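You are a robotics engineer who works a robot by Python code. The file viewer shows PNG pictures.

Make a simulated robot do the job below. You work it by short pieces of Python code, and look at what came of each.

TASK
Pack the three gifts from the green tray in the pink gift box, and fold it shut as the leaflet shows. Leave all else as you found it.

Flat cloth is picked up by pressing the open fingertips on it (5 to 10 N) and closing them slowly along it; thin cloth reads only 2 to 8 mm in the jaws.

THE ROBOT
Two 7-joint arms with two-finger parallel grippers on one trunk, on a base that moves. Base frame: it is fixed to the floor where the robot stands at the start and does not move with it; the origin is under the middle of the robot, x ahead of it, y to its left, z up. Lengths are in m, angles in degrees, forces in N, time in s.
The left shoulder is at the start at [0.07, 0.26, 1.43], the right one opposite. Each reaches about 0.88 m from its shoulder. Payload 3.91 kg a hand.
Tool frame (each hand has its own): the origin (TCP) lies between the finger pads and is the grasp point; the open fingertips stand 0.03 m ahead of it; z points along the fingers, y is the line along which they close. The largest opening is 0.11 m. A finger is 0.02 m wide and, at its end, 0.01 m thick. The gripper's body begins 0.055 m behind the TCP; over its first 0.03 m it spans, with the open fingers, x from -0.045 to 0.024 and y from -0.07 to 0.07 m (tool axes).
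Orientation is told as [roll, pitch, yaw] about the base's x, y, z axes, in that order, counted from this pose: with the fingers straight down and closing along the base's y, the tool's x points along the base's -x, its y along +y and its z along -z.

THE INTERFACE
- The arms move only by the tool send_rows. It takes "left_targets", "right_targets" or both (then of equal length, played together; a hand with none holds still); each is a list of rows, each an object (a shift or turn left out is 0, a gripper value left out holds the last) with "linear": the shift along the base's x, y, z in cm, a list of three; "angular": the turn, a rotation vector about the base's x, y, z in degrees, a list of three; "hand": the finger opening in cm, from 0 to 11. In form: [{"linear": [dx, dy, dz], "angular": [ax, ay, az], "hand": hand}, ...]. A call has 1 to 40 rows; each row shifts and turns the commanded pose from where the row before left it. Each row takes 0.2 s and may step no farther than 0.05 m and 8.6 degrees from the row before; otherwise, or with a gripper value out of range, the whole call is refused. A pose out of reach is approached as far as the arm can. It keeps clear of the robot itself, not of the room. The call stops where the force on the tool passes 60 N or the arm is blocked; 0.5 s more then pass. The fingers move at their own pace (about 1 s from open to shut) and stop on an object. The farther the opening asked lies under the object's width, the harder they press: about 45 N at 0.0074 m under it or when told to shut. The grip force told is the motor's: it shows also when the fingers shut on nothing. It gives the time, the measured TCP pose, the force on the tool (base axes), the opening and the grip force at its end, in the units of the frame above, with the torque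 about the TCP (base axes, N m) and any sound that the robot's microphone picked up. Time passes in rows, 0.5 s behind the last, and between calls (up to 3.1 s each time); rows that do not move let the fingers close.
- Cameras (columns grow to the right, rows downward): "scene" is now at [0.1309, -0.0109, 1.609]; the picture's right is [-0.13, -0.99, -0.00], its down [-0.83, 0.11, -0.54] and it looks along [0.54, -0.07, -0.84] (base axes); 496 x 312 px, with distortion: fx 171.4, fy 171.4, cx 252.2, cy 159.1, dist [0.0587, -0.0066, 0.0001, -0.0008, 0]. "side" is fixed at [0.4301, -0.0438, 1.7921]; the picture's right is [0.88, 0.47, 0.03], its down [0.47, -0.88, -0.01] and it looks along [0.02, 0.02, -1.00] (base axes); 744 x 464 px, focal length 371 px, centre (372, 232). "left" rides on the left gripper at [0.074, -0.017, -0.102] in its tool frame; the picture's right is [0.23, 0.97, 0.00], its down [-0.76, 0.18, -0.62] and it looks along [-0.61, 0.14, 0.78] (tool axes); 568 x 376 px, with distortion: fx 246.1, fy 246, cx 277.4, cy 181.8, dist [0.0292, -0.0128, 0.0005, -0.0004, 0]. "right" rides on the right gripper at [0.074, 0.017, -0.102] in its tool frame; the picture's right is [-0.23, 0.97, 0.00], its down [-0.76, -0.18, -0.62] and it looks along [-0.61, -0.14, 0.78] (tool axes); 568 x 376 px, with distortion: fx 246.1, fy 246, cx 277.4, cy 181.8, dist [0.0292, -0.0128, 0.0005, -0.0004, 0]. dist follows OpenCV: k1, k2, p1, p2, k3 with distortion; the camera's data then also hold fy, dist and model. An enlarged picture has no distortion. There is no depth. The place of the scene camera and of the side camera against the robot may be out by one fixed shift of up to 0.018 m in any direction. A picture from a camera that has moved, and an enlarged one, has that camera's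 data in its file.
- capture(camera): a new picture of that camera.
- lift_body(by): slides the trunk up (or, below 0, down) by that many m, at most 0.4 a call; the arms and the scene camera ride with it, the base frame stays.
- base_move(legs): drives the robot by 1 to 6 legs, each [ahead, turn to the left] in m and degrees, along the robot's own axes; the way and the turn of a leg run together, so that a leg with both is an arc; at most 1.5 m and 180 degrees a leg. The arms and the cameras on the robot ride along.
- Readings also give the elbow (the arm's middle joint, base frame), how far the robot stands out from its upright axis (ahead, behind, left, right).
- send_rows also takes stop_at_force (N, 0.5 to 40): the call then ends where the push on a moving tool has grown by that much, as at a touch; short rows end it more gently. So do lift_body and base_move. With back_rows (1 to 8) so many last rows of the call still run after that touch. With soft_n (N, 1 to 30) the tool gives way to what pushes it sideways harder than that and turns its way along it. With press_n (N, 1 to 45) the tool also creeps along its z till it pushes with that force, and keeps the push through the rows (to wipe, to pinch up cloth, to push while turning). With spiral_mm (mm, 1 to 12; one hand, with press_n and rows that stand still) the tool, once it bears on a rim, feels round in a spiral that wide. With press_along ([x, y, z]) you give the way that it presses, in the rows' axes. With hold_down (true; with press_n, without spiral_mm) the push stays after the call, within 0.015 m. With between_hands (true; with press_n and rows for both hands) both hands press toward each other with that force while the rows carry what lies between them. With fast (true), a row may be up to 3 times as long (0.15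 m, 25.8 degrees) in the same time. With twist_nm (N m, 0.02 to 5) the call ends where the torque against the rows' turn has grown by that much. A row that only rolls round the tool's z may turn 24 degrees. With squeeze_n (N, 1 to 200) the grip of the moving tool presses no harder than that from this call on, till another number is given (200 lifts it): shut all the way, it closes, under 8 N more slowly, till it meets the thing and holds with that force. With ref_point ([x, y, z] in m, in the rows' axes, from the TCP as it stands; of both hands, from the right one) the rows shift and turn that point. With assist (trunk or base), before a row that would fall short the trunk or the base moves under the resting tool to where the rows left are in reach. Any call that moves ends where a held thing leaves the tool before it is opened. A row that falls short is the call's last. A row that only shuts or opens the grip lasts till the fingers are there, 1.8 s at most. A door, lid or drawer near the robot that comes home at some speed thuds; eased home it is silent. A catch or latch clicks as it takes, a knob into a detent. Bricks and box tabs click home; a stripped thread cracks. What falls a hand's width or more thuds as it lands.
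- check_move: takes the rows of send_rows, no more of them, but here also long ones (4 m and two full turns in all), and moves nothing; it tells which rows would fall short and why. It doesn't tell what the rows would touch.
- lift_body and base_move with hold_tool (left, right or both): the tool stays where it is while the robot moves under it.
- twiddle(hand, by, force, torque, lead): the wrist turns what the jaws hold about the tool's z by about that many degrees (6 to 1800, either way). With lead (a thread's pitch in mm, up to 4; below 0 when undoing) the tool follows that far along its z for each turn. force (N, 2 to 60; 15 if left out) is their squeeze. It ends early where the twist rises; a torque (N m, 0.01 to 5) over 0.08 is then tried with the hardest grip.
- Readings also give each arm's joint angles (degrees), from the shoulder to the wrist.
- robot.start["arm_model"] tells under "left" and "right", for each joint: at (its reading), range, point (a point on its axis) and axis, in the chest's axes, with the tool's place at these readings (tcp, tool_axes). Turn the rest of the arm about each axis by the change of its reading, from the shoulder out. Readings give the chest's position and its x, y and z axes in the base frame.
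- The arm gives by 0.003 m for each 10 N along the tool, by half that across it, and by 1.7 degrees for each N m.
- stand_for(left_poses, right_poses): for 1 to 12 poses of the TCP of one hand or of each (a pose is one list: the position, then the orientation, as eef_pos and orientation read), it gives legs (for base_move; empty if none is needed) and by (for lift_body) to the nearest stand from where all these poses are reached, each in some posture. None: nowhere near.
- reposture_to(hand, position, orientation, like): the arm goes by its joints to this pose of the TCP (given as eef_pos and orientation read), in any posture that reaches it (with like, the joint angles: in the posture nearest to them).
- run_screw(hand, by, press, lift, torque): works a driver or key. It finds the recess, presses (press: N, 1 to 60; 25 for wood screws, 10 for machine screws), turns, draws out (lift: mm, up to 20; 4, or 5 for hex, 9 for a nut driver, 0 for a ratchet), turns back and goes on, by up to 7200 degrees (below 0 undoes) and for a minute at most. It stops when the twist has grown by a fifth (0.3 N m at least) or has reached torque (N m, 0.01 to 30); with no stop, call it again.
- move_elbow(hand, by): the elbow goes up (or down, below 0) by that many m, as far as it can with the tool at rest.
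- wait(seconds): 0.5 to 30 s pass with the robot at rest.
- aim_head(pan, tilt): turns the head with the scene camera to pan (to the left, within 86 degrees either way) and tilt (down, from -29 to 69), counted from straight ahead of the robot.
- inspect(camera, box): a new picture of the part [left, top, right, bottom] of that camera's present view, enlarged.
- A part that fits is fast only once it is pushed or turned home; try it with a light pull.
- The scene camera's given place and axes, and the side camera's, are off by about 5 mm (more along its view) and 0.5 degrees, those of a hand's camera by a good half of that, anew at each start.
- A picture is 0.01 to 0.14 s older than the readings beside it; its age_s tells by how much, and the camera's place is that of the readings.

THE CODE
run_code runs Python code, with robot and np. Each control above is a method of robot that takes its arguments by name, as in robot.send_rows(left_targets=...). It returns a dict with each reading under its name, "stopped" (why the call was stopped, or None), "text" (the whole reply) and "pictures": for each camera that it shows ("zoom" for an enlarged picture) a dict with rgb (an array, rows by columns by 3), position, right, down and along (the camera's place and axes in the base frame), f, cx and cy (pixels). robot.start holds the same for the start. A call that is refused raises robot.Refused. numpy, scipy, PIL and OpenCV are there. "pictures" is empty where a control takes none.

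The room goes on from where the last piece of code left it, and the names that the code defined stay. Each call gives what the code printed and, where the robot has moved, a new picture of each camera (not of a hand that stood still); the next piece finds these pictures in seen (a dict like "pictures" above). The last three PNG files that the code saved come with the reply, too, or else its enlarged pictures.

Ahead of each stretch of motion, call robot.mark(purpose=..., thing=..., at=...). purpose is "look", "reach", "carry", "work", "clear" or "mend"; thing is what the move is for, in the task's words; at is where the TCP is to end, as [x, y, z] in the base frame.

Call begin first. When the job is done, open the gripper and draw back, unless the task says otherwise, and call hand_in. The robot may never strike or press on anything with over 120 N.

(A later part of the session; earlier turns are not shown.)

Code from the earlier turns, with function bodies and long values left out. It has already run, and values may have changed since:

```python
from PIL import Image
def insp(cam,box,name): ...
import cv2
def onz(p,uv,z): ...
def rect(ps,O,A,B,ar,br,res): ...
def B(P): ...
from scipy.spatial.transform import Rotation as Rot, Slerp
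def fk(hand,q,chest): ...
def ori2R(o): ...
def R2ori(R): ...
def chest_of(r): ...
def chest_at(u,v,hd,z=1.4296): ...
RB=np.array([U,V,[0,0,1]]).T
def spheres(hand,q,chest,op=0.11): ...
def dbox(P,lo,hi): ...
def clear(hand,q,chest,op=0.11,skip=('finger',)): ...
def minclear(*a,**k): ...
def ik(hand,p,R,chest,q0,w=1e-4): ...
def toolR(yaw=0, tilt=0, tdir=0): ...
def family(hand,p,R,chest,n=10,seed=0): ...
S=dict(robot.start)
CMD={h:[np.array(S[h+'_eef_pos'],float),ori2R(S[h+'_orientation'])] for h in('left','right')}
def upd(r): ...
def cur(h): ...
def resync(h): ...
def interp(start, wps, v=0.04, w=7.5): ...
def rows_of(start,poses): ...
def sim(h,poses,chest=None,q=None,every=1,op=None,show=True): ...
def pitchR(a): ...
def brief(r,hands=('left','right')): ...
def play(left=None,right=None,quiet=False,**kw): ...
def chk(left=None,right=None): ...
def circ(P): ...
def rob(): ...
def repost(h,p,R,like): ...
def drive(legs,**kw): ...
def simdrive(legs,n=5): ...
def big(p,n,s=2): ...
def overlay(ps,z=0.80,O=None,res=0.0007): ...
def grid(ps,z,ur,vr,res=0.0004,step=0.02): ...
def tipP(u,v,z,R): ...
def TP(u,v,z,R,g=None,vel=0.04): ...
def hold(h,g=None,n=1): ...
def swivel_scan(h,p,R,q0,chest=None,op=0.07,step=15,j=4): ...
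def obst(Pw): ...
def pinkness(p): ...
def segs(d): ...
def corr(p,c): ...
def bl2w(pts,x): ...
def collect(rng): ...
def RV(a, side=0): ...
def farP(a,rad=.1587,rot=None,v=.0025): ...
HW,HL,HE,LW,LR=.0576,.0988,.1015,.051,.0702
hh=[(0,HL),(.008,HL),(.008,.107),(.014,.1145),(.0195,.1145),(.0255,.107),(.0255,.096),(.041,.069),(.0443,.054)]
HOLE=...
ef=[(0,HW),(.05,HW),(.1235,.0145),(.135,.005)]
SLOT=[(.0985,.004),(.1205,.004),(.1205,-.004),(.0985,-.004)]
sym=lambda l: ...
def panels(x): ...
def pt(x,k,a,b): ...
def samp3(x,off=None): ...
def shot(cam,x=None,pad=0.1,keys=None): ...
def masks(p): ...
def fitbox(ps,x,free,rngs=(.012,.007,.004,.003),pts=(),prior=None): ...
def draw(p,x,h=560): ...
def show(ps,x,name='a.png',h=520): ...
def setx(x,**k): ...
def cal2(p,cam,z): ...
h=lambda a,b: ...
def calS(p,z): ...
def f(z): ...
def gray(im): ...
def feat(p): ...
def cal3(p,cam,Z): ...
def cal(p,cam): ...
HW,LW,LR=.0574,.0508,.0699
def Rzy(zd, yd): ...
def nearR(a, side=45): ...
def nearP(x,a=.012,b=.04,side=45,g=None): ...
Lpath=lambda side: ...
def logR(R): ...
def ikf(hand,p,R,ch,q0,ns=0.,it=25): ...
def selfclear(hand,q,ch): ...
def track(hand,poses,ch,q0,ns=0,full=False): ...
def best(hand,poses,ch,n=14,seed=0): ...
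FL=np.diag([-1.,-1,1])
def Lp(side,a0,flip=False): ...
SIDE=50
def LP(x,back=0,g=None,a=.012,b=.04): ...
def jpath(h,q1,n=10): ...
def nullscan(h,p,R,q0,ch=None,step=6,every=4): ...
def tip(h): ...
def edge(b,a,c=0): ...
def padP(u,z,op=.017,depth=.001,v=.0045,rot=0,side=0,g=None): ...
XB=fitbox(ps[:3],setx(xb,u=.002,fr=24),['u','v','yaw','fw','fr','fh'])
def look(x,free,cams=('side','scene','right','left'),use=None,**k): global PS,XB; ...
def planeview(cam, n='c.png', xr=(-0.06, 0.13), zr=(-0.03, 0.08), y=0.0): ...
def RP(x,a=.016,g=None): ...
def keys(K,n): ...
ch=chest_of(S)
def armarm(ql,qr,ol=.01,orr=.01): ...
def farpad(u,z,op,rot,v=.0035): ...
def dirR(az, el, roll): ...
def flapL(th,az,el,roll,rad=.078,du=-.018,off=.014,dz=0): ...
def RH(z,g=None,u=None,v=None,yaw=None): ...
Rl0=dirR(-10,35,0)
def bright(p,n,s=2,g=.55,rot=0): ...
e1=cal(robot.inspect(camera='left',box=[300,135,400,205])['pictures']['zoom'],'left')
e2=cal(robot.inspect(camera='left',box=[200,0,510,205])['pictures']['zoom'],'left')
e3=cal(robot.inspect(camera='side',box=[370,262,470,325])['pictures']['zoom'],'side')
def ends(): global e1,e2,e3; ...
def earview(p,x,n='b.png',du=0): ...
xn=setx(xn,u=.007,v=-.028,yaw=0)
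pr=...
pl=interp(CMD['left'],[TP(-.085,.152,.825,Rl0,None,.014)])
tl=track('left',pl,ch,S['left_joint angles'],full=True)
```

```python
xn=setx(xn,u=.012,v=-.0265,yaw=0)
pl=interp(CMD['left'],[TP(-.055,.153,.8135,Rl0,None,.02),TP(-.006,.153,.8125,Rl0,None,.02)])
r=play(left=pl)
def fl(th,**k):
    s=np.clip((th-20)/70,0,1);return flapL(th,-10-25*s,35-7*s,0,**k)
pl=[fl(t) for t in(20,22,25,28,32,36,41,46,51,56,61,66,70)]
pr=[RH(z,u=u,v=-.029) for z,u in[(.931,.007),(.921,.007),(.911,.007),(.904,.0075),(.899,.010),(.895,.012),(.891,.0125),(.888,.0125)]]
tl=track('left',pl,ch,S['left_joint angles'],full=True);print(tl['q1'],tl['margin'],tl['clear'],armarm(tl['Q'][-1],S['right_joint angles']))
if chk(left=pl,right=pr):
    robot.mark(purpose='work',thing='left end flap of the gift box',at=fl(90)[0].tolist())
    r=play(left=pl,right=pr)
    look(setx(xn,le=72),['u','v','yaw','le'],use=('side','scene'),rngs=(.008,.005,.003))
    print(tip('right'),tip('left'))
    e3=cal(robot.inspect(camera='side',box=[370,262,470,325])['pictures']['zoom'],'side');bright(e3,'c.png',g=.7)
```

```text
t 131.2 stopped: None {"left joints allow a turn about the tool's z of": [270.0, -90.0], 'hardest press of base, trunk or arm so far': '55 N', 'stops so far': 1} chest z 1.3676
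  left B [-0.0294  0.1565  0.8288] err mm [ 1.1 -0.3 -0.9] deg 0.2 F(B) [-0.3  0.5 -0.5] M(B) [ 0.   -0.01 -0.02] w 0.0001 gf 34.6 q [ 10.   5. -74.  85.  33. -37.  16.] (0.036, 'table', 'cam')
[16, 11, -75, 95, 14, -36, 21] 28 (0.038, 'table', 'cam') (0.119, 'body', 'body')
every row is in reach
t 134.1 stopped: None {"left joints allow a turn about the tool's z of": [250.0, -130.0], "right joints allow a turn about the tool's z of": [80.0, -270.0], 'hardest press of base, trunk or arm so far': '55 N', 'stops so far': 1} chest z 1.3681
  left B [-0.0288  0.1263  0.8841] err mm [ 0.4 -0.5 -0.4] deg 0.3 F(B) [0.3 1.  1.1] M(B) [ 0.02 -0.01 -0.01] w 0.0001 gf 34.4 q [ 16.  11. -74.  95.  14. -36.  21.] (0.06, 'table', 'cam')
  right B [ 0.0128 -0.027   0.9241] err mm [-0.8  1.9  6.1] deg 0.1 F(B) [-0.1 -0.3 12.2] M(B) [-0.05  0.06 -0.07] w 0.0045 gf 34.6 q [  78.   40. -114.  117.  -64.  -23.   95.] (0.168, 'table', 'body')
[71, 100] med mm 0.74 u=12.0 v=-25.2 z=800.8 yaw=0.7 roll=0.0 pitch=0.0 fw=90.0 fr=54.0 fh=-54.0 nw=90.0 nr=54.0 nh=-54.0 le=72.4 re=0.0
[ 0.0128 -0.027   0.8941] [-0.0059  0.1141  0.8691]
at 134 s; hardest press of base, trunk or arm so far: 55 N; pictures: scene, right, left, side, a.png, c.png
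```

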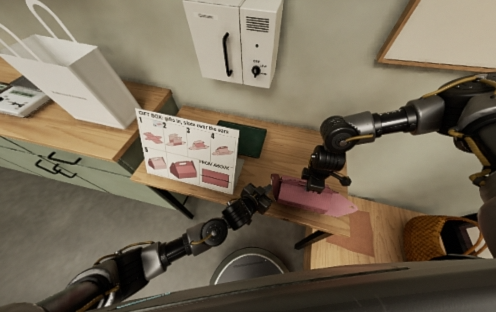

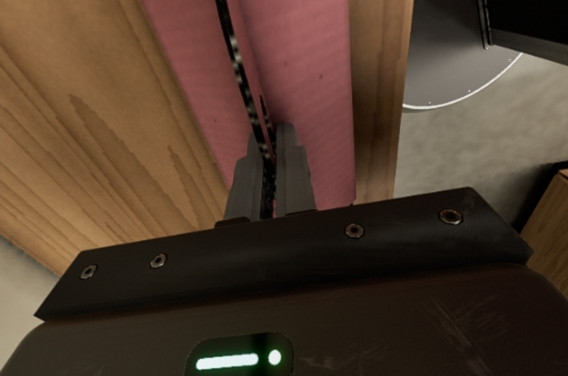

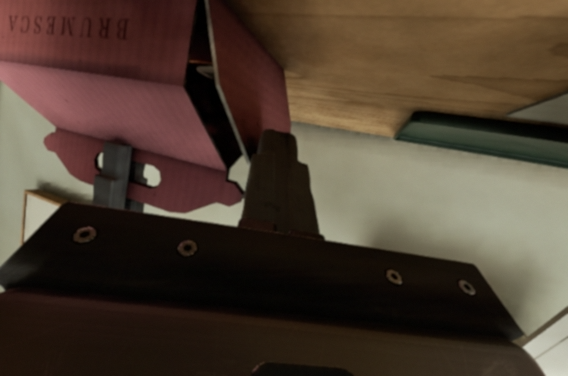

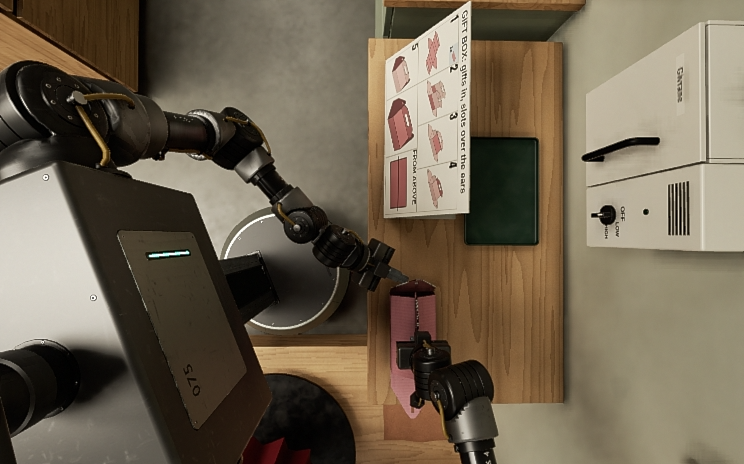

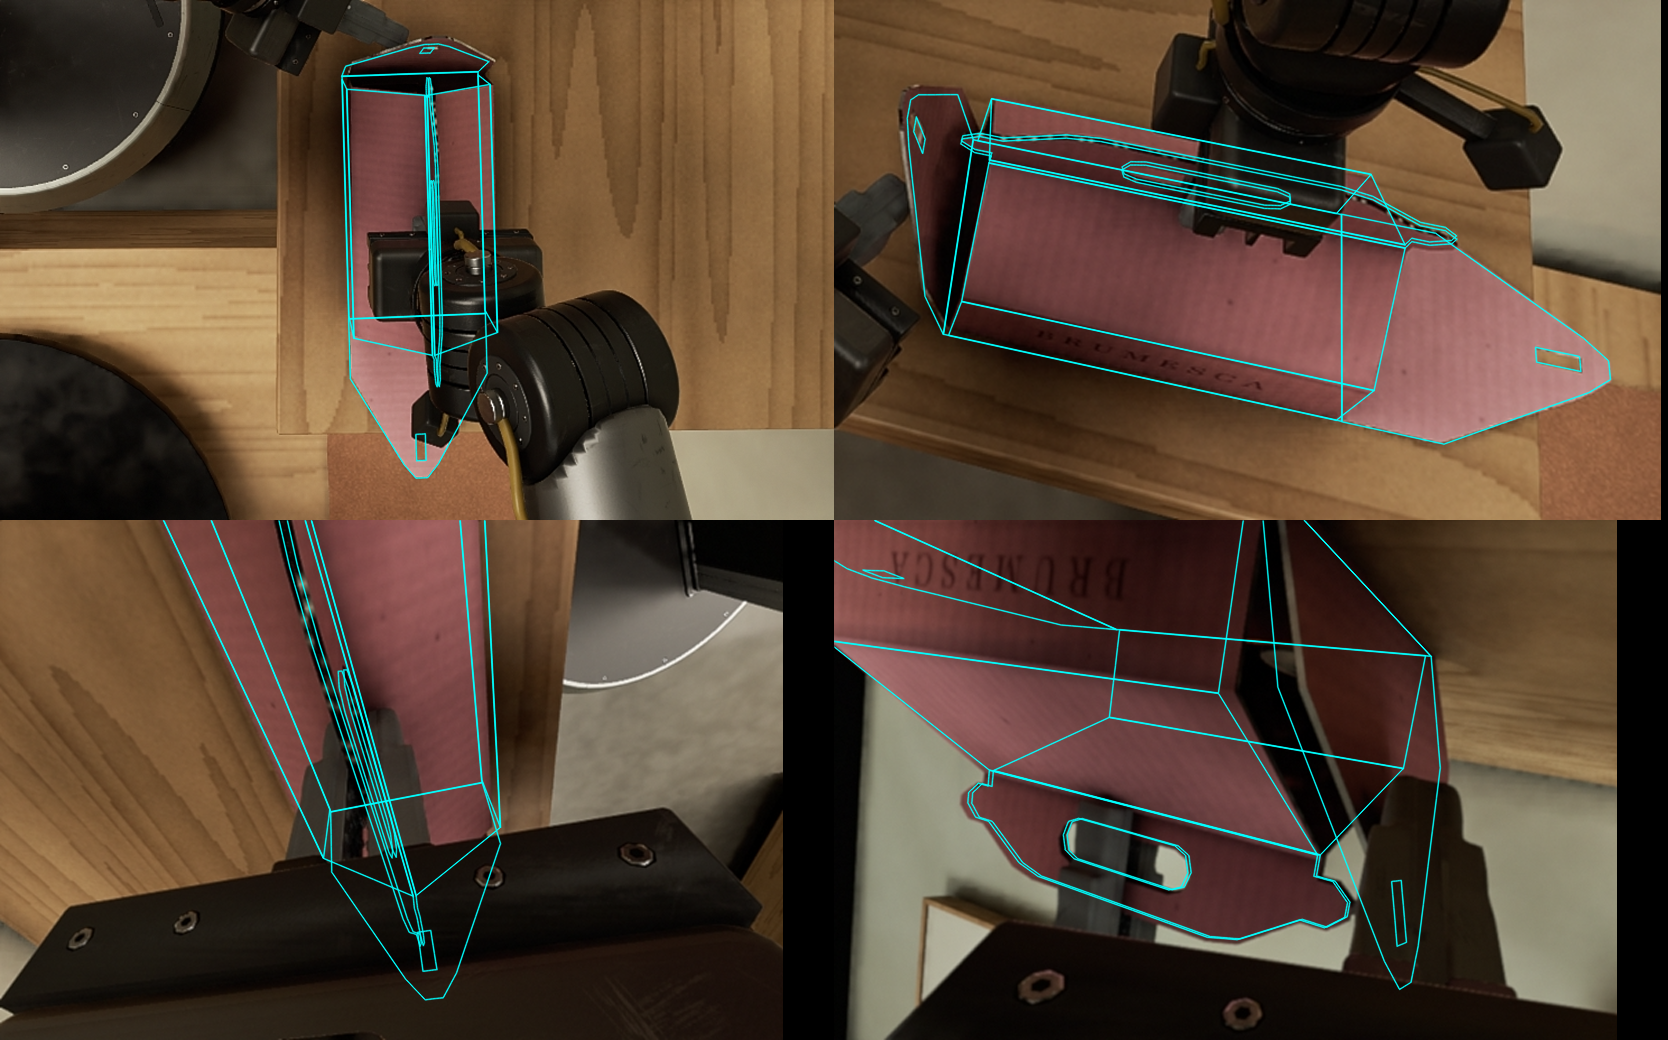

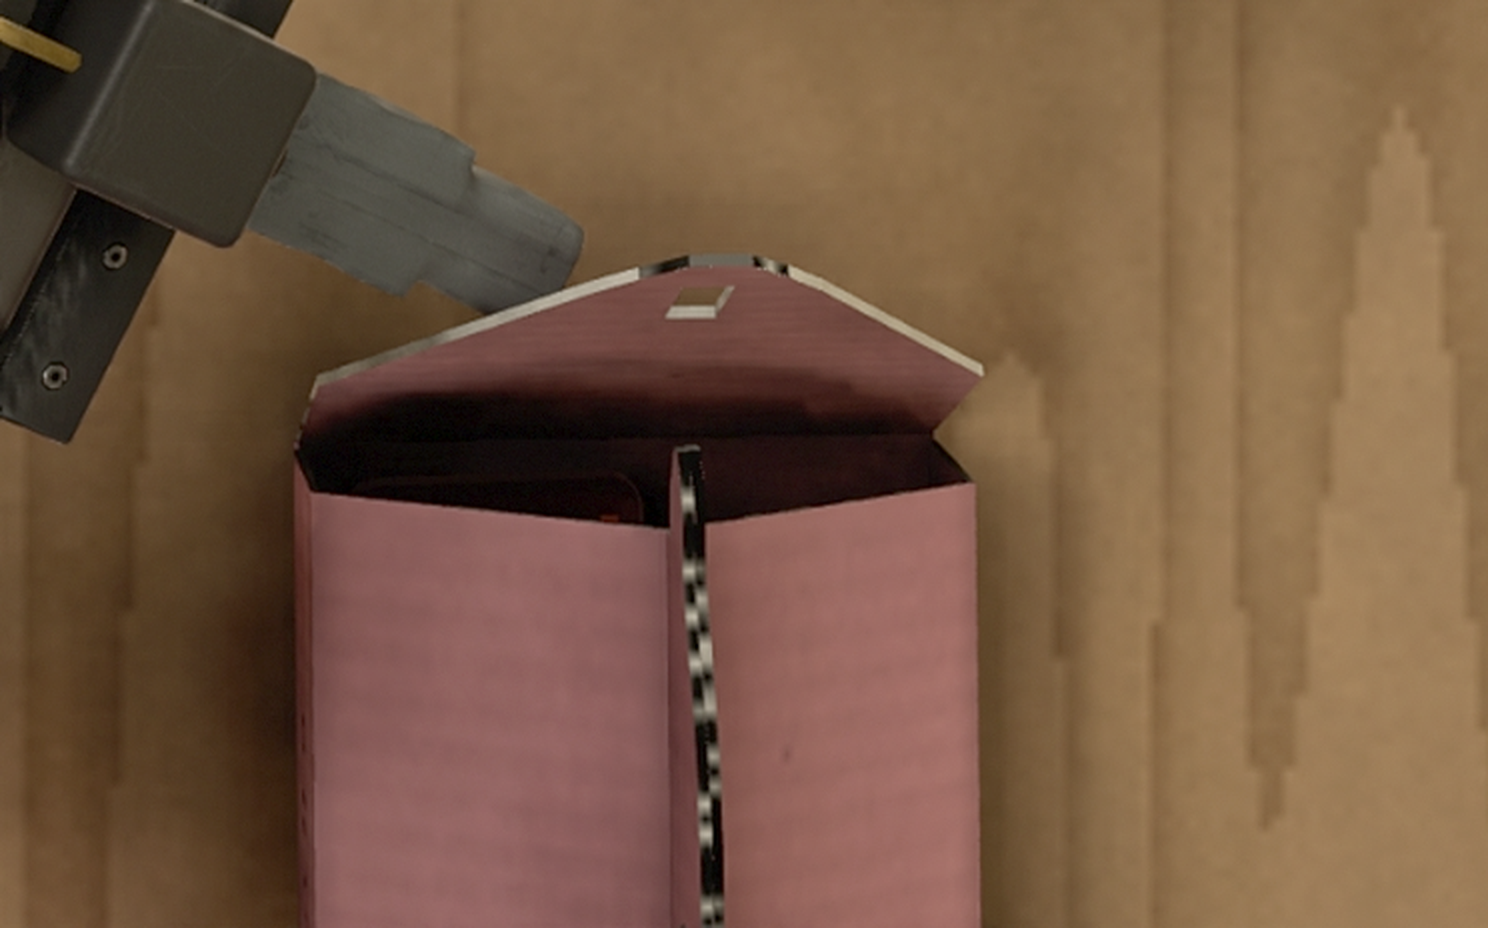

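```python
print('base corners',B(onz(e3,h(296,447),.802)),B(onz(e3,h(934,433),.802)))
print('wall tops',B(onz(e3,h(314,491),.8516)),B(onz(e3,h(975,484),.8516)))
print('flap shoulders',B(onz(e3,h(315,378),.847)),B(onz(e3,h(984,371),.847)))
print('slot',B(onz(e3,h(700,303),.902)),'tip',B(onz(e3,h(721,261),.926)),'ear top',B(onz(e3,h(691,500),.921)))
e1=cal(robot.inspect(camera='left',box=[160,120,300,213])['pictures']['zoom'],'left')
e2=cal(robot.inspect(camera='left',box=[0,0,330,218])['pictures']['zoom'],'left');bright(e2,'a.png')
earview(e1,setx(XB,u=.0125))
```

```text
base corners [-0.0419  0.0746  0.802 ] [0.0739 0.0747 0.802 ]
wall tops [-0.0427  0.0745  0.8516] [0.0713 0.0734 0.8516]
flap shoulders [-0.0418  0.0932  0.847 ] [0.0741 0.0921 0.847 ]
slot [0.0167 0.1118 0.902 ] tip [0.0166 0.1215 0.926 ] ear top [0.0119 0.083  0.921 ]
at 134 s; hardest press of base, trunk or arm so far: 55 N; pictures: a.png, b.png
```

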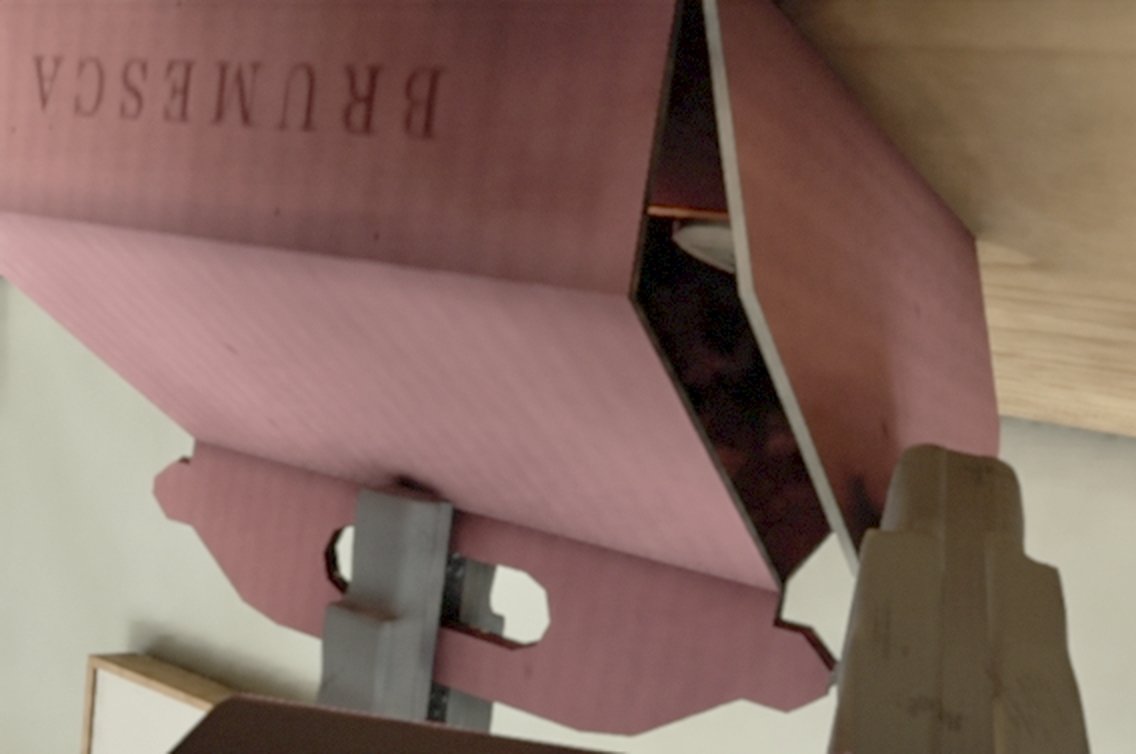

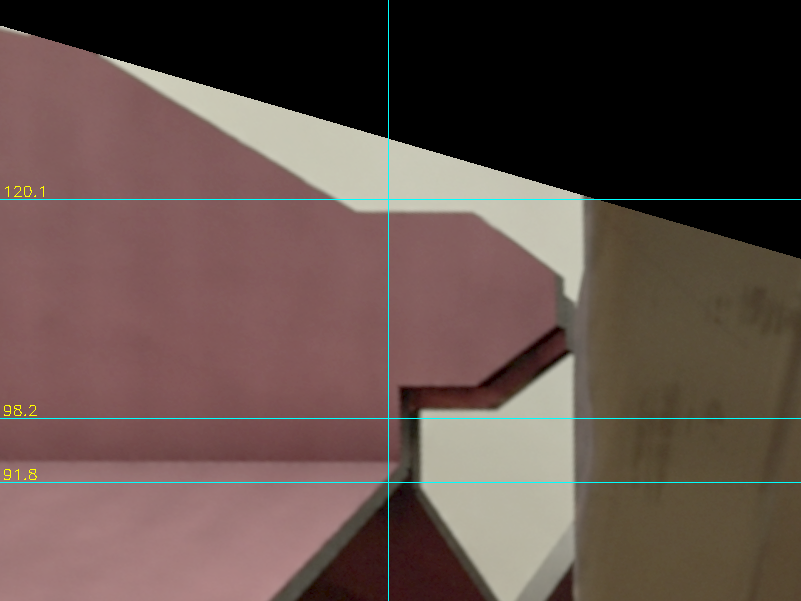

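```python
xn=setx(xn,u=.016,v=-.0255,yaw=0)
pl=[fl(t,du=-.021) for t in(73,76,78.5,80)]
pr=[RH(.888,u=u,v=-.029) for u in(.014,.016,.0175,.0175)]
if chk(left=pl,right=pr):
    r=play(left=pl,right=pr)
    e3=cal(robot.inspect(camera='side',box=[370,262,470,325])['pictures']['zoom'],'side');bright(e3,'c.png',g=.7)
    e1=cal(robot.inspect(camera='left',box=[160,120,300,213])['pictures']['zoom'],'left');earview(e1,xn)
    e4=cal(robot.inspect(camera='scene',box=[245,160,325,210])['pictures']['zoom'],'scene');bright(e4,'a.png',g=.7)
    print(tip('left'),tip('right'))
```

```text
every row is in reach
t 135.4 stopped: None {"left joints allow a turn about the tool's z of": [250.0, -140.0], "right joints allow a turn about the tool's z of": [80.0, -270.0], 'hardest press of base, trunk or arm so far': '55 N', 'stops so far': 1} chest z 1.3681
  left B [-0.0258  0.1179  0.8906] err mm [1.  1.5 0.7] deg 0.1 F(B) [-0.1  0.  -1. ] M(B) [-0.02 -0.01  0.01] w 0.0001 gf 34.8 q [ 17.  11. -74.  95.  10. -34.  22.] (0.06, 'table', 'cam')
  right B [ 0.0164 -0.0282  0.9229] err mm [-1.3  0.2  4.9] deg 0.1 F(B) [-0.4  0.   8.8] M(B) [-0.11  0.06 -0.03] w 0.0045 gf 34.7 q [  78.   40. -114.  116.  -64.  -22.   94.] (0.168, 'table', 'body')
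[-0.0033  0.1042  0.8761] [ 0.0164 -0.0282  0.8929]
at 135 s; hardest press of base, trunk or arm so far: 55 N; pictures: scene, right, left, side, c.png, b.png, a.png
```

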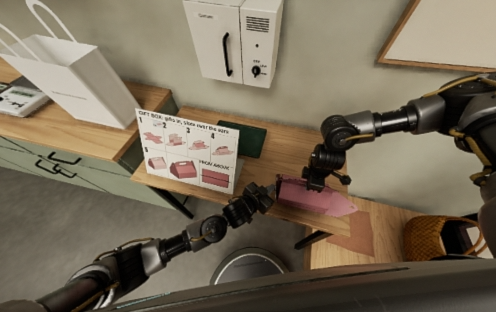

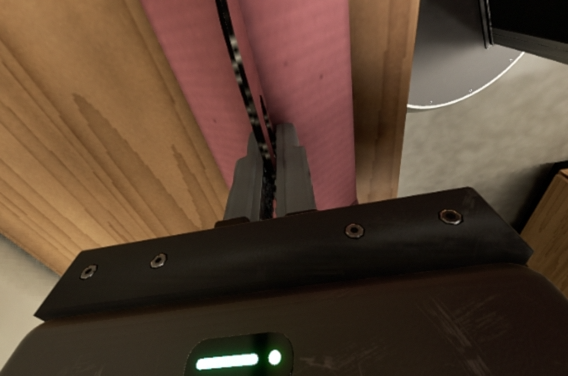

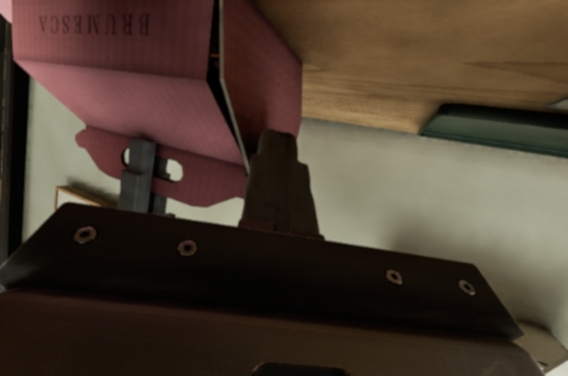

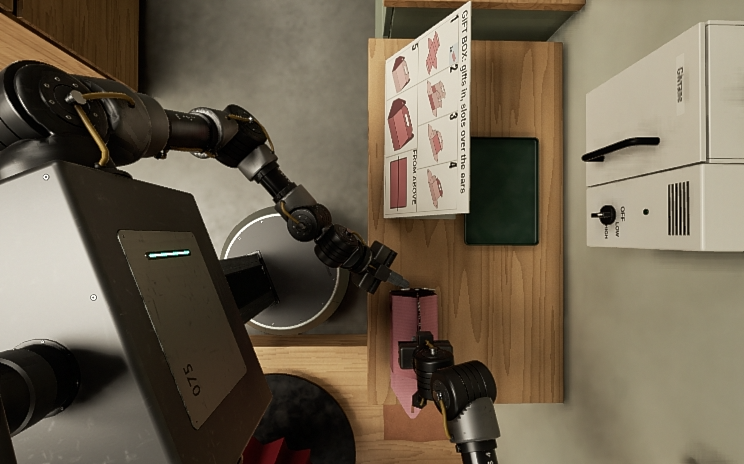

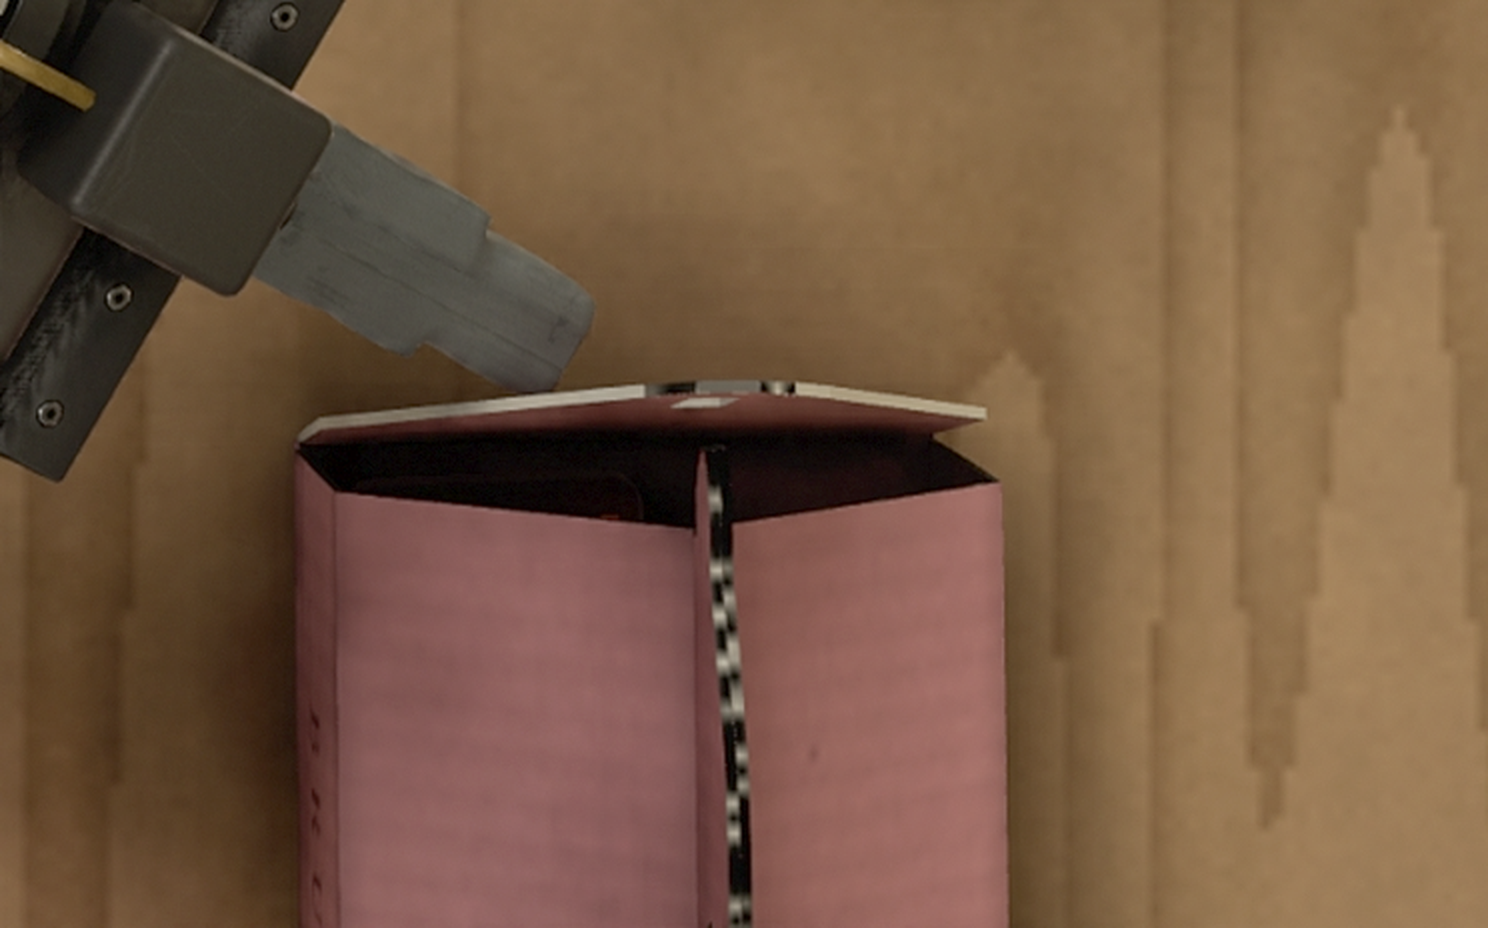

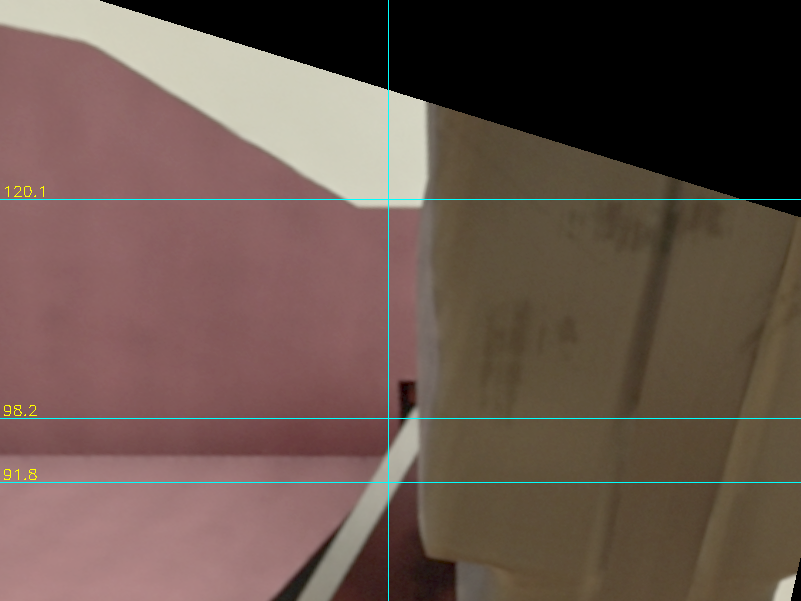

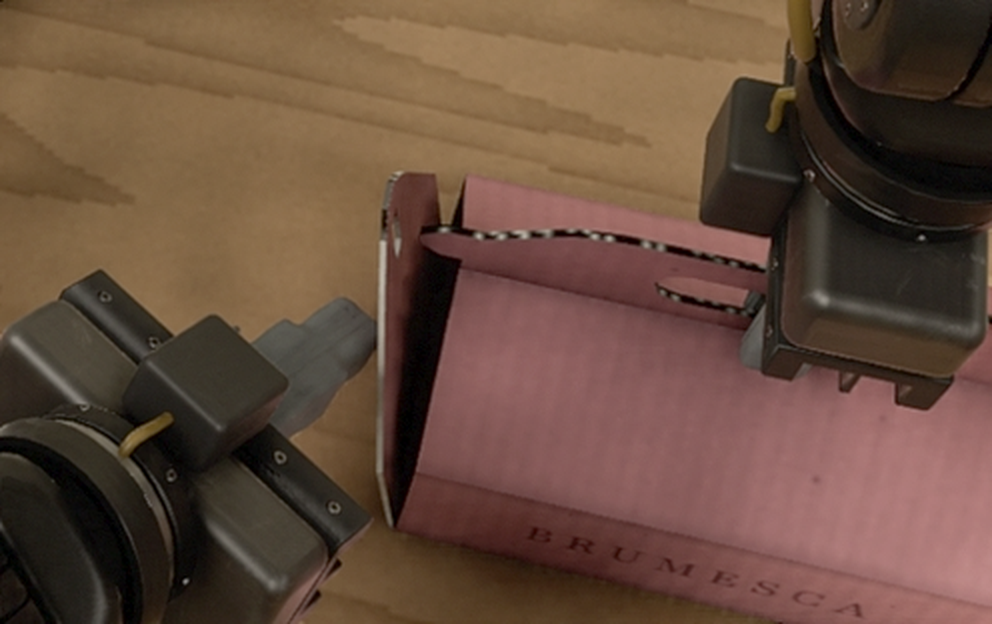

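```python
import inspect as _i
print(xn)
print(CMD)
insp('side',[370,262,470,325],'s1.png')
insp('scene',[245,160,325,210],'s2.png')
```

```text
[  0.016   -0.0255   0.8008   0.       0.       0.      90.      54.
 -54.      90.      54.     -54.       0.       0.    ]
{'left': [array([ 0.5673, -0.094 ,  0.8899]), array([[-0.4844,  0.0424,  0.8738],
       [ 0.0205,  0.9991, -0.0371],
       [-0.8746,  0.    , -0.4848]])], 'right': [array([ 0.6773, -0.2   ,  0.918 ]), array([[ 0.4848, -0.8746,  0.    ],
       [-0.8746, -0.4848,  0.    ],
       [ 0.    ,  0.    , -1.    ]])]}
at 135 s; hardest press of base, trunk or arm so far: 55 N; pictures: s1.png, s2.png
```

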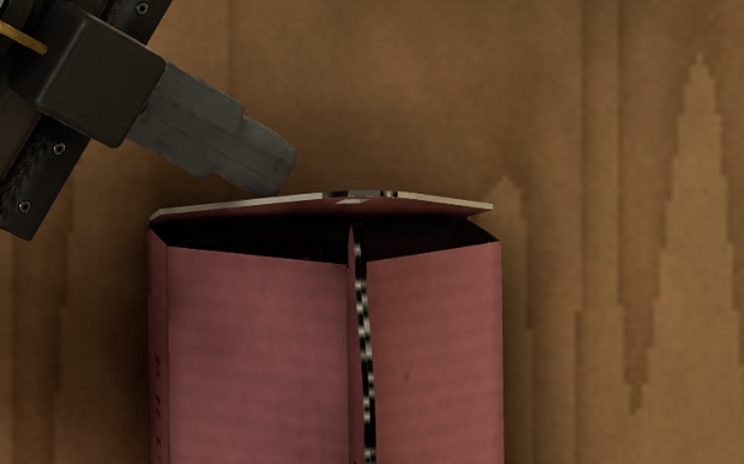

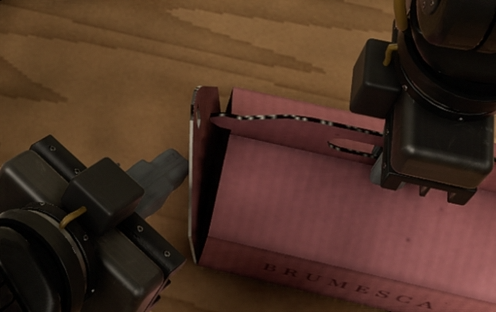

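```python
ps=[fl(t,du=-.021) for t in (82,84,86,88,89.5,91,92)]
robot.mark(purpose='work',thing='left end flap of the gift box',at=ps[-1][0].tolist())
r=play(left=ps,stop_at_force=4)
print(r['text'])
insp('side',[370,262,470,325],'s1.png')
insp('scene',[245,160,325,210],'s2.png')
```

```text
t 137.1 stopped: None {"left joints allow a turn about the tool's z of": [250.0, -140.0], 'hardest press of base, trunk or arm so far': '55 N', 'stops so far': 1} chest z 1.3677
  left B [-0.0263  0.105   0.8919] err mm [-0.9  2.4 -1.6] deg 0.1 F(B) [-1.1  2.6 -1.9] M(B) [0.06 0.06 0.03] w 0.0001 gf 34.5 q [ 19.  10. -76.  94.   7. -32.  23.] (0.058, 'table', 'cam')
t: 137.1
left_eef_pos: [0.574, -0.104, 0.8919]
left_orientation: [0.1, -61.9, -6.0]
left_wrist_force: [-2.2, 1.7, -1.9]
left_moment: [0.02, 0.08, 0.03]
left_gripper_width: 0.0001
left_finger_force: 34.5
left_joint angles: [18.7, 10.3, -75.5, 94.2, 7.2, -32.0, 23.4]
left_elbow: [0.1204, 0.0211, 1.011]
right_eef_pos: [0.6762, -0.1998, 0.9229]
right_orientation: [0.0, 0.0, 118.9]
right_wrist_force: [0.2, -0.3, 10.3]
right_moment: [-0.11, 0.04, -0.09]
right_gripper_width: 0.0045
right_finger_force: 34.4
right_joint angles: [77.6, 40.1, -114.3, 116.5, -64.4, -22.4, 94.2]
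right_elbow: [0.8238, -0.3503, 1.29]
left joints allow a turn about the tool's z of: [250.0, -140.0]
trunk travel left (down, up): [-0.878, 0.062]
robot x, y, heading: [0.2175, -0.3209, 49.7]
stands out: [0.479, 0.284, 0.363, 0.558]
chest position: [0.2182, -0.3231, 1.3677]
chest axes: [[0.6471, 0.7624, 0.0005], [-0.7624, 0.6471, -0.0006], [-0.0008, 0.0, 1.0]]
head pan, tilt: [-7.5, 57.3]
hardest press of base, trunk or arm so far: 55 N
stops so far: 1
at 137 s; hardest press of base, trunk or arm so far: 55 N; pictures: scene, left, side, s1.png, s2.png
```

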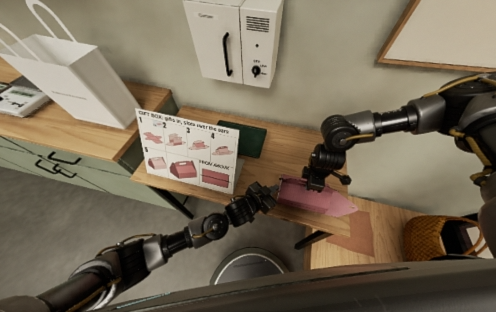

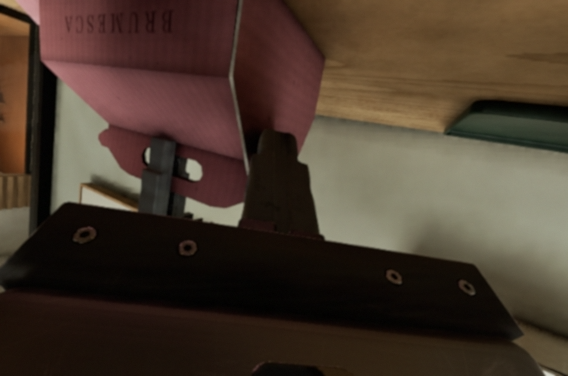

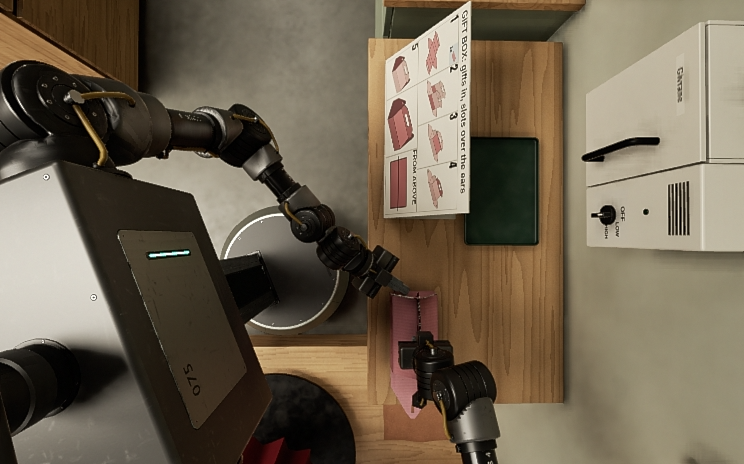

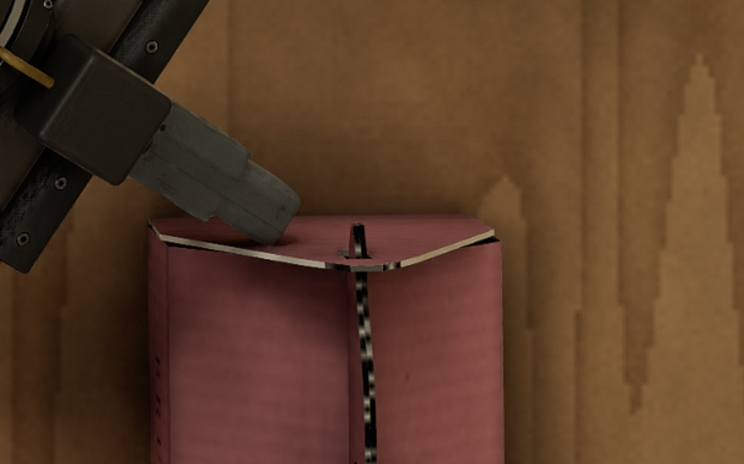

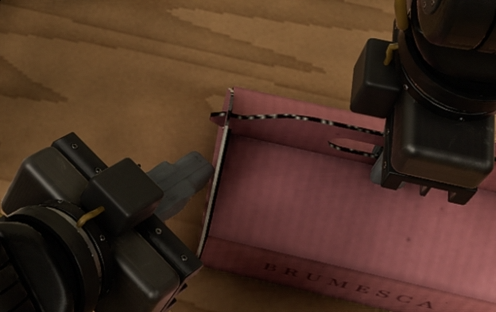

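```python
insp('left',[85,110,175,170],'s1.png')
insp('scene',[268,168,300,188],'s2.png')
insp('side',[400,282,440,307],'s3.png')
print(tip('left'),tip('right'))
```

```text
[-0.0046  0.0899  0.8778] [ 0.0166 -0.0283  0.8929]
at 137 s; hardest press of base, trunk or arm so far: 55 N; pictures: s1.png, s2.png, s3.png
```

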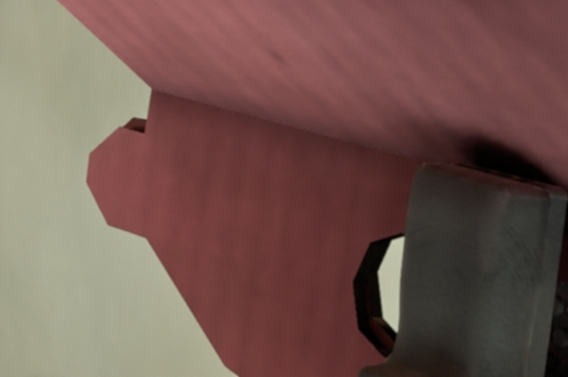

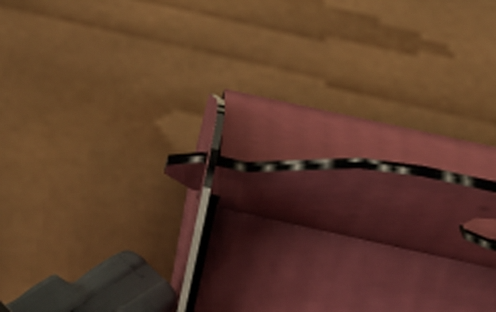

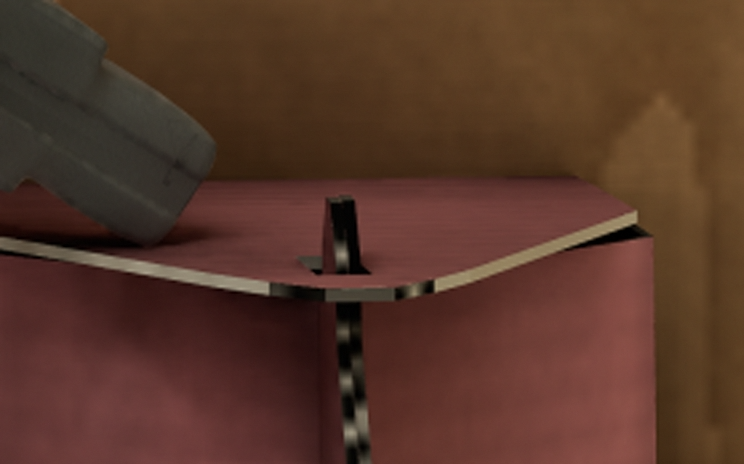

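```python
ps=[fl(t,du=-.021) for t in (93,94,95)]
robot.mark(purpose='work',thing='left end flap of the gift box',at=ps[-1][0].tolist())
r=play(left=ps,stop_at_force=4)
print([l for l in r['text'].split('\n') if 'sound' in l or 'force' in l or 'click' in l or 'heard' in l])
print(tip('left'),tip('right'))
insp('scene',[268,168,300,188],'s2.png')
insp('side',[400,282,440,307],'s3.png')
```

```text
t 138.0 stopped: None {"left joints allow a turn about the tool's z of": [250.0, -130.0], 'heard': 'click, click', 'hardest press of base, trunk or arm so far': '55 N', 'stops so far': 1} chest z 1.3677
  left B [-0.0258  0.1002  0.8931] err mm [-0.1  2.  -0.9] deg 0.2 F(B) [-1.9  5.5 -1.5] M(B) [0.1  0.01 0.04] w 0.0001 gf 34.1 q [ 19.  10. -76.  94.   8. -32.  23.] (0.058, 'table', 'cam')
['left_wrist_force: [-4.3, 3.9, -1.5]', 'left_finger_force: 34.1', 'right_wrist_force: [0.5, -1.1, 8.8]', 'right_finger_force: 34.3', 'heard: click, click']
[-0.0041  0.0851  0.879 ] [ 0.0167 -0.0283  0.8929]
at 138 s; hardest press of base, trunk or arm so far: 55 N; pictures: scene, side, s2.png, s3.png
```

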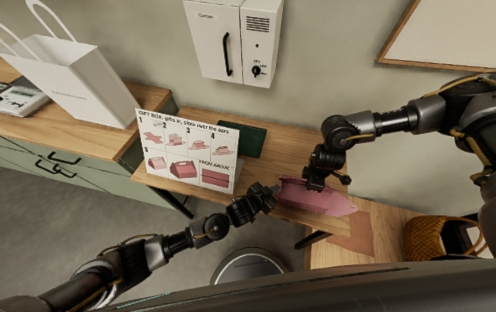

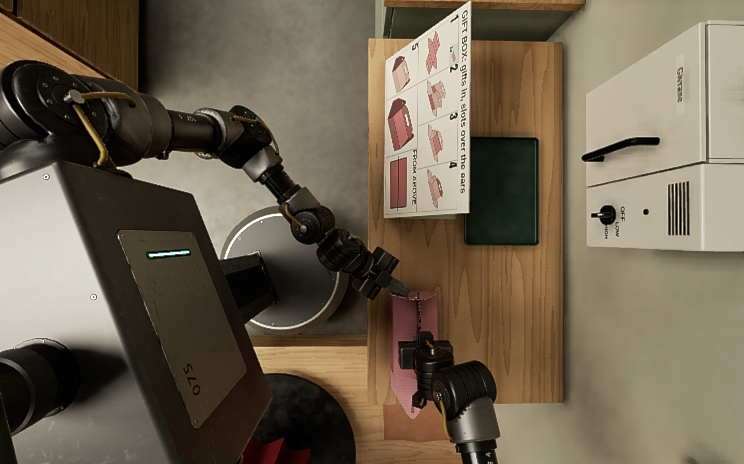

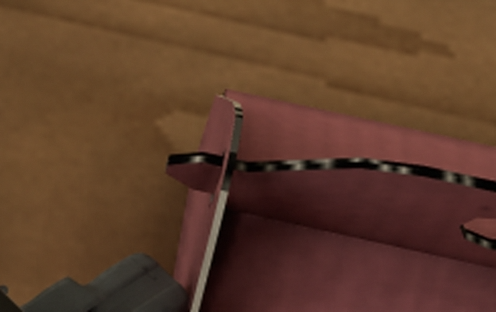

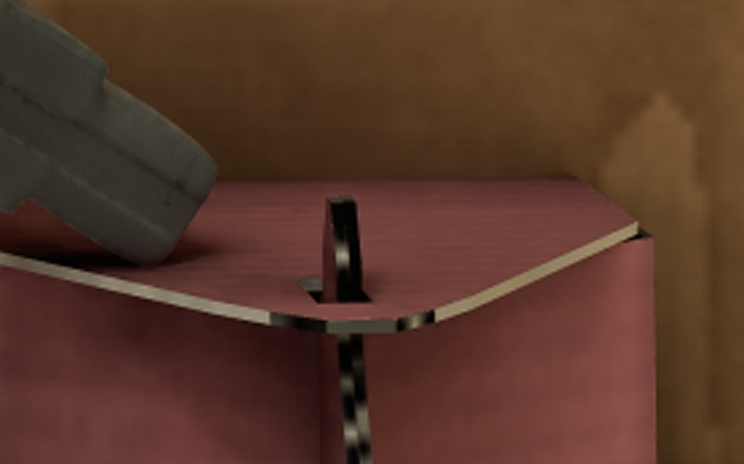

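```python
print(SIDE,FL)
p,R,_=LP(xn);print(B(p),B(p+.03*R[:,2]),(RB.T@R).round(3))
print(robot.start['arm_model']['right'])
```

```text
50 [[-1.  0.  0.]
 [ 0. -1.  0.]
 [ 0.  0.  1.]]
[0.0152 0.0375 0.924 ] [0.0152 0.0145 0.9047] [[ 0.     1.     0.   ]
 [ 0.643  0.    -0.766]
 [-0.766  0.    -0.643]]
{'at': [67.04, 44.3, -80.84, 86.24, -81.62, -15.69, 129.47], 'range': [[-66.0, 170.0], [-23.0, 147.0], [-147.0, 147.0], [2.0, 144.0], [-84.0, 84.0], [-115.0, 115.0], [-172.0, 172.0]], 'point': [[0.0697, -0.1876, 0.0001], [0.0697, -0.2599, 0.0001], [0.1445, -0.3392, -0.0315], [0.3407, -0.5023, -0.1092], [0.5311, -0.3723, -0.1502], [0.5178, -0.3562, -0.2248], [0.5178, -0.3562, -0.2798]], 'axis': [[0.0, -1.0, 0.0002], [-0.3899, -0.0001, -0.9209], [0.6591, -0.6984, -0.2789], [0.2826, -0.1138, 0.9525], [0.612, -0.7432, -0.2703], [0.772, 0.6357, 0.0], [0.0001, -0.0001, -1.0]], 'slides': [False, False, False, False, False, False, False], 'tcp': [0.5178, -0.3562, -0.4148], 'tool_axes': [[-1.0, 0.0001, -0.0001], [0.0001, 1.0, -0.0001], [0.0001, -0.0001, -1.0]]}
at 138 s; hardest press of base, trunk or arm so far: 55 N; pictures: none, as the robot has not moved
```

```python
print('ef',ef,'hh',hh,'HOLE',HOLE,'SLOT',SLOT,HL,HE)
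ch=chest_of(S)
def flapR(th,az,el,roll,rad=.078,du=0,off=.014,dz=0,g=None):
    t=np.radians(th);R=dirR(az,el,roll)
    return TP(xn[0]+du,xn[1]-HE-rad*np.cos(t)-off*np.sin(t),.801+dz+rad*np.sin(t)-off*np.cos(t),R,g)[:3]
qr=S['right_joint angles'];ql=S['left_joint angles']
for az in (20,35,50,65,80,95):
  for el in (30,40,50):
    R=dirR(az,el,0)
    ps=interp(CMD['right'],[RH(.965,u=.0175,v=-.035),TP(.016,-.2,.93,Rot.from_rotvec(.7*Rot.from_matrix(R@CMD['right'][1].T).as_rotvec()).as_matrix()@CMD['right'][1]),TP(.005,-.285,.83,R),TP(.005,-.285,.783,R),flapR(0,az,el,0,rad=.12,off=.018)])
    ps+=[flapR(t,az,el,0,rad=np.interp(t,[30,65],[.12,.075])) for t in range(10,96,10)]
    t=track('right',ps,ch,qr,ns=3,full=True)
    print(az,el,{k:v for k,v in t.items() if k not in('Q','q0')},t['Q'][-10].round())
```

```text
ef [(0, 0.0576), (0.05, 0.0576), (0.1235, 0.0145), (0.135, 0.005)] hh [(0, 0.0988), (0.008, 0.0988), (0.008, 0.107), (0.014, 0.1145), (0.0195, 0.1145), (0.0255, 0.107), (0.0255, 0.096), (0.041, 0.069), (0.0443, 0.054)] HOLE [(0.0113, 0.03), (0.014, 0.0365), (0.0208, 0.039), (0.0275, 0.0365), (0.0303, 0.03), (0.0303, -0.03), (0.0275, -0.0365), (0.0208, -0.039), (0.014, -0.0365), (0.0113, -0.03)] SLOT [(0.0985, 0.004), (0.1205, 0.004), (0.1205, -0.004), (0.0985, -0.004)] 0.0988 0.1015
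20 30 {'margin': 9, 'step': 19, 'clear': (0.025, 'table', 'body'), 'self': 0.201, 'q1': [-21, 55, -55, 117, 53, -23, 34], 'err': np.float64(1.677698725669018e-07)} [ -7.  58. -81.  87.  61. -11.  63.]
20 40 {'margin': 10, 'step': 18, 'clear': (0.025, 'table', 'body'), 'self': 0.202, 'q1': [-8, 62, -69, 123, 52, -38, 41], 'err': np.float64(1.25540908768829e-07)} [  1.  65. -89.  96.  53. -20.  66.]
20 50 {'margin': 10, 'step': 17, 'clear': (0.038, 'table', 'body'), 'self': 0.204, 'q1': [8, 68, -81, 126, 38, -50, 56], 'err': np.float64(1.6995279918919007e-07)} [ 12.  69. -96. 102.  39. -28.  73.]
35 30 {'margin': 11, 'step': 16, 'clear': (0.018, 'table', 'body'), 'self': 0.204, 'q1': [-10, 66, -69, 114, 47, -13, 44], 'err': np.float64(1.332077507100218e-07)} [ -3.  62. -86.  81.  56.   4.  66.]
35 40 {'margin': 12, 'step': 16, 'clear': (0.048, 'table', 'body'), 'self': 0.205, 'q1': [2, 71, -79, 119, 40, -26, 49], 'err': np.float64(1.2258132524990012e-07)} [  6.  68. -94.  91.  46.  -6.  65.]
35 50 {'margin': 12, 'step': 15, 'clear': (0.053, 'table', 'body'), 'self': 0.206, 'q1': [14, 75, -84, 123, 24, -36, 59], 'err': np.float64(6.928267817620338e-08)} [ 15.  72. -98.  98.  33. -14.  67.]
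50 30 {'margin': 13, 'step': 15, 'clear': (0.053, 'table', 'body'), 'self': 0.207, 'q1': [0, 72, -77, 109, 37, 0, 48], 'err': np.float64(1.4356722213349172e-07)} [  2.  64. -89.  74.  51.  19.  66.]
50 40 {'margin': 13, 'step': 15, 'clear': (0.039, 'table', 'body'), 'self': 0.208, 'q1': [10, 76, -83, 115, 27, -11, 50], 'err': np.float64(1.542870128729269e-07)} [ 10.  70. -96.  85.  40.   9.  62.]
50 50 {'margin': 14, 'step': 13, 'clear': (0.044, 'table', 'body'), 'self': 0.209, 'q1': [19, 78, -85, 120, 12, -22, 57], 'err': np.float64(6.897929867762672e-08)} [ 19.  74. -99.  93.  26.   0.  61.]
65 30 {'margin': 14, 'step': 15, 'clear': (0.064, 'table', 'cam'), 'self': 0.211, 'q1': [9, 75, -81, 103, 26, 14, 47], 'err': np.float64(4.804788133587239e-07)} [  6.  64. -90.  66.  44.  36.  62.]
65 40 {'margin': 15, 'step': 12, 'clear': (0.052, 'table', 'body'), 'self': 0.212, 'q1': [17, 78, -85, 110, 15, 3, 48], 'err': np.float64(1.3825331584446278e-07)} [ 16.  70. -98.  78.  31.  24.  56.]
65 50 {'margin': 15, 'step': 12, 'clear': (0.075, 'table', 'body'), 'self': 0.213, 'q1': [24, 80, -85, 115, 1, -8, 51], 'err': np.float64(1.216070983446179e-07)} [  23.   74. -100.   88.   17.   13.   52.]
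80 30 {'margin': 16, 'step': 17, 'clear': (0.068, 'table', 'body'), 'self': 0.213, 'q1': [21, 75, -87, 96, 13, 28, 42], 'err': np.float64(1.4639604876243251e-06)} [ 13.  62. -92.  57.  34.  52.  55.]
80 40 {'margin': 16, 'step': 15, 'clear': (0.083, 'table', 'body'), 'self': 0.213, 'q1': [26, 78, -86, 103, 1, 16, 41], 'err': np.float64(1.8207577636229156e-07)} [ 22.  69. -98.  72.  19.  38.  45.]
80 50 {'margin': 16, 'step': 13, 'clear': (0.083, 'table', 'body'), 'self': 0.213, 'q1': [31, 79, -85, 109, -11, 4, 43], 'err': np.float64(1.0119299194077236e-07)} [ 28.  73. -99.  82.   5.  25.  40.]
95 30 {'margin': 17, 'step': 16, 'clear': (0.073, 'table', 'body'), 'self': 0.213, 'q1': [32, 73, -90, 89, -5, 41, 32], 'err': np.float64(7.279311235897975e-07)} [ 22.  60. -93.  50.  12.  66.  36.]
95 40 {'margin': 17, 'step': 17, 'clear': (0.086, 'table', 'body'), 'self': 0.213, 'q1': [34, 76, -87, 97, -15, 27, 30], 'err': np.float64(1.6432057597795594e-07)} [ 29.  67. -98.  65.  -0.  49.  28.]
95 50 {'margin': 17, 'step': 15, 'clear': (0.086, 'table', 'body'), 'self': 0.213, 'q1': [38, 76, -86, 103, -24, 14, 32], 'err': np.float64(1.0340343270104182e-07)} [ 34.  70. -99.  76. -10.  34.  25.]
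at 138 s; hardest press of base, trunk or arm so far: 55 N; pictures: none, as the robot has not moved
```

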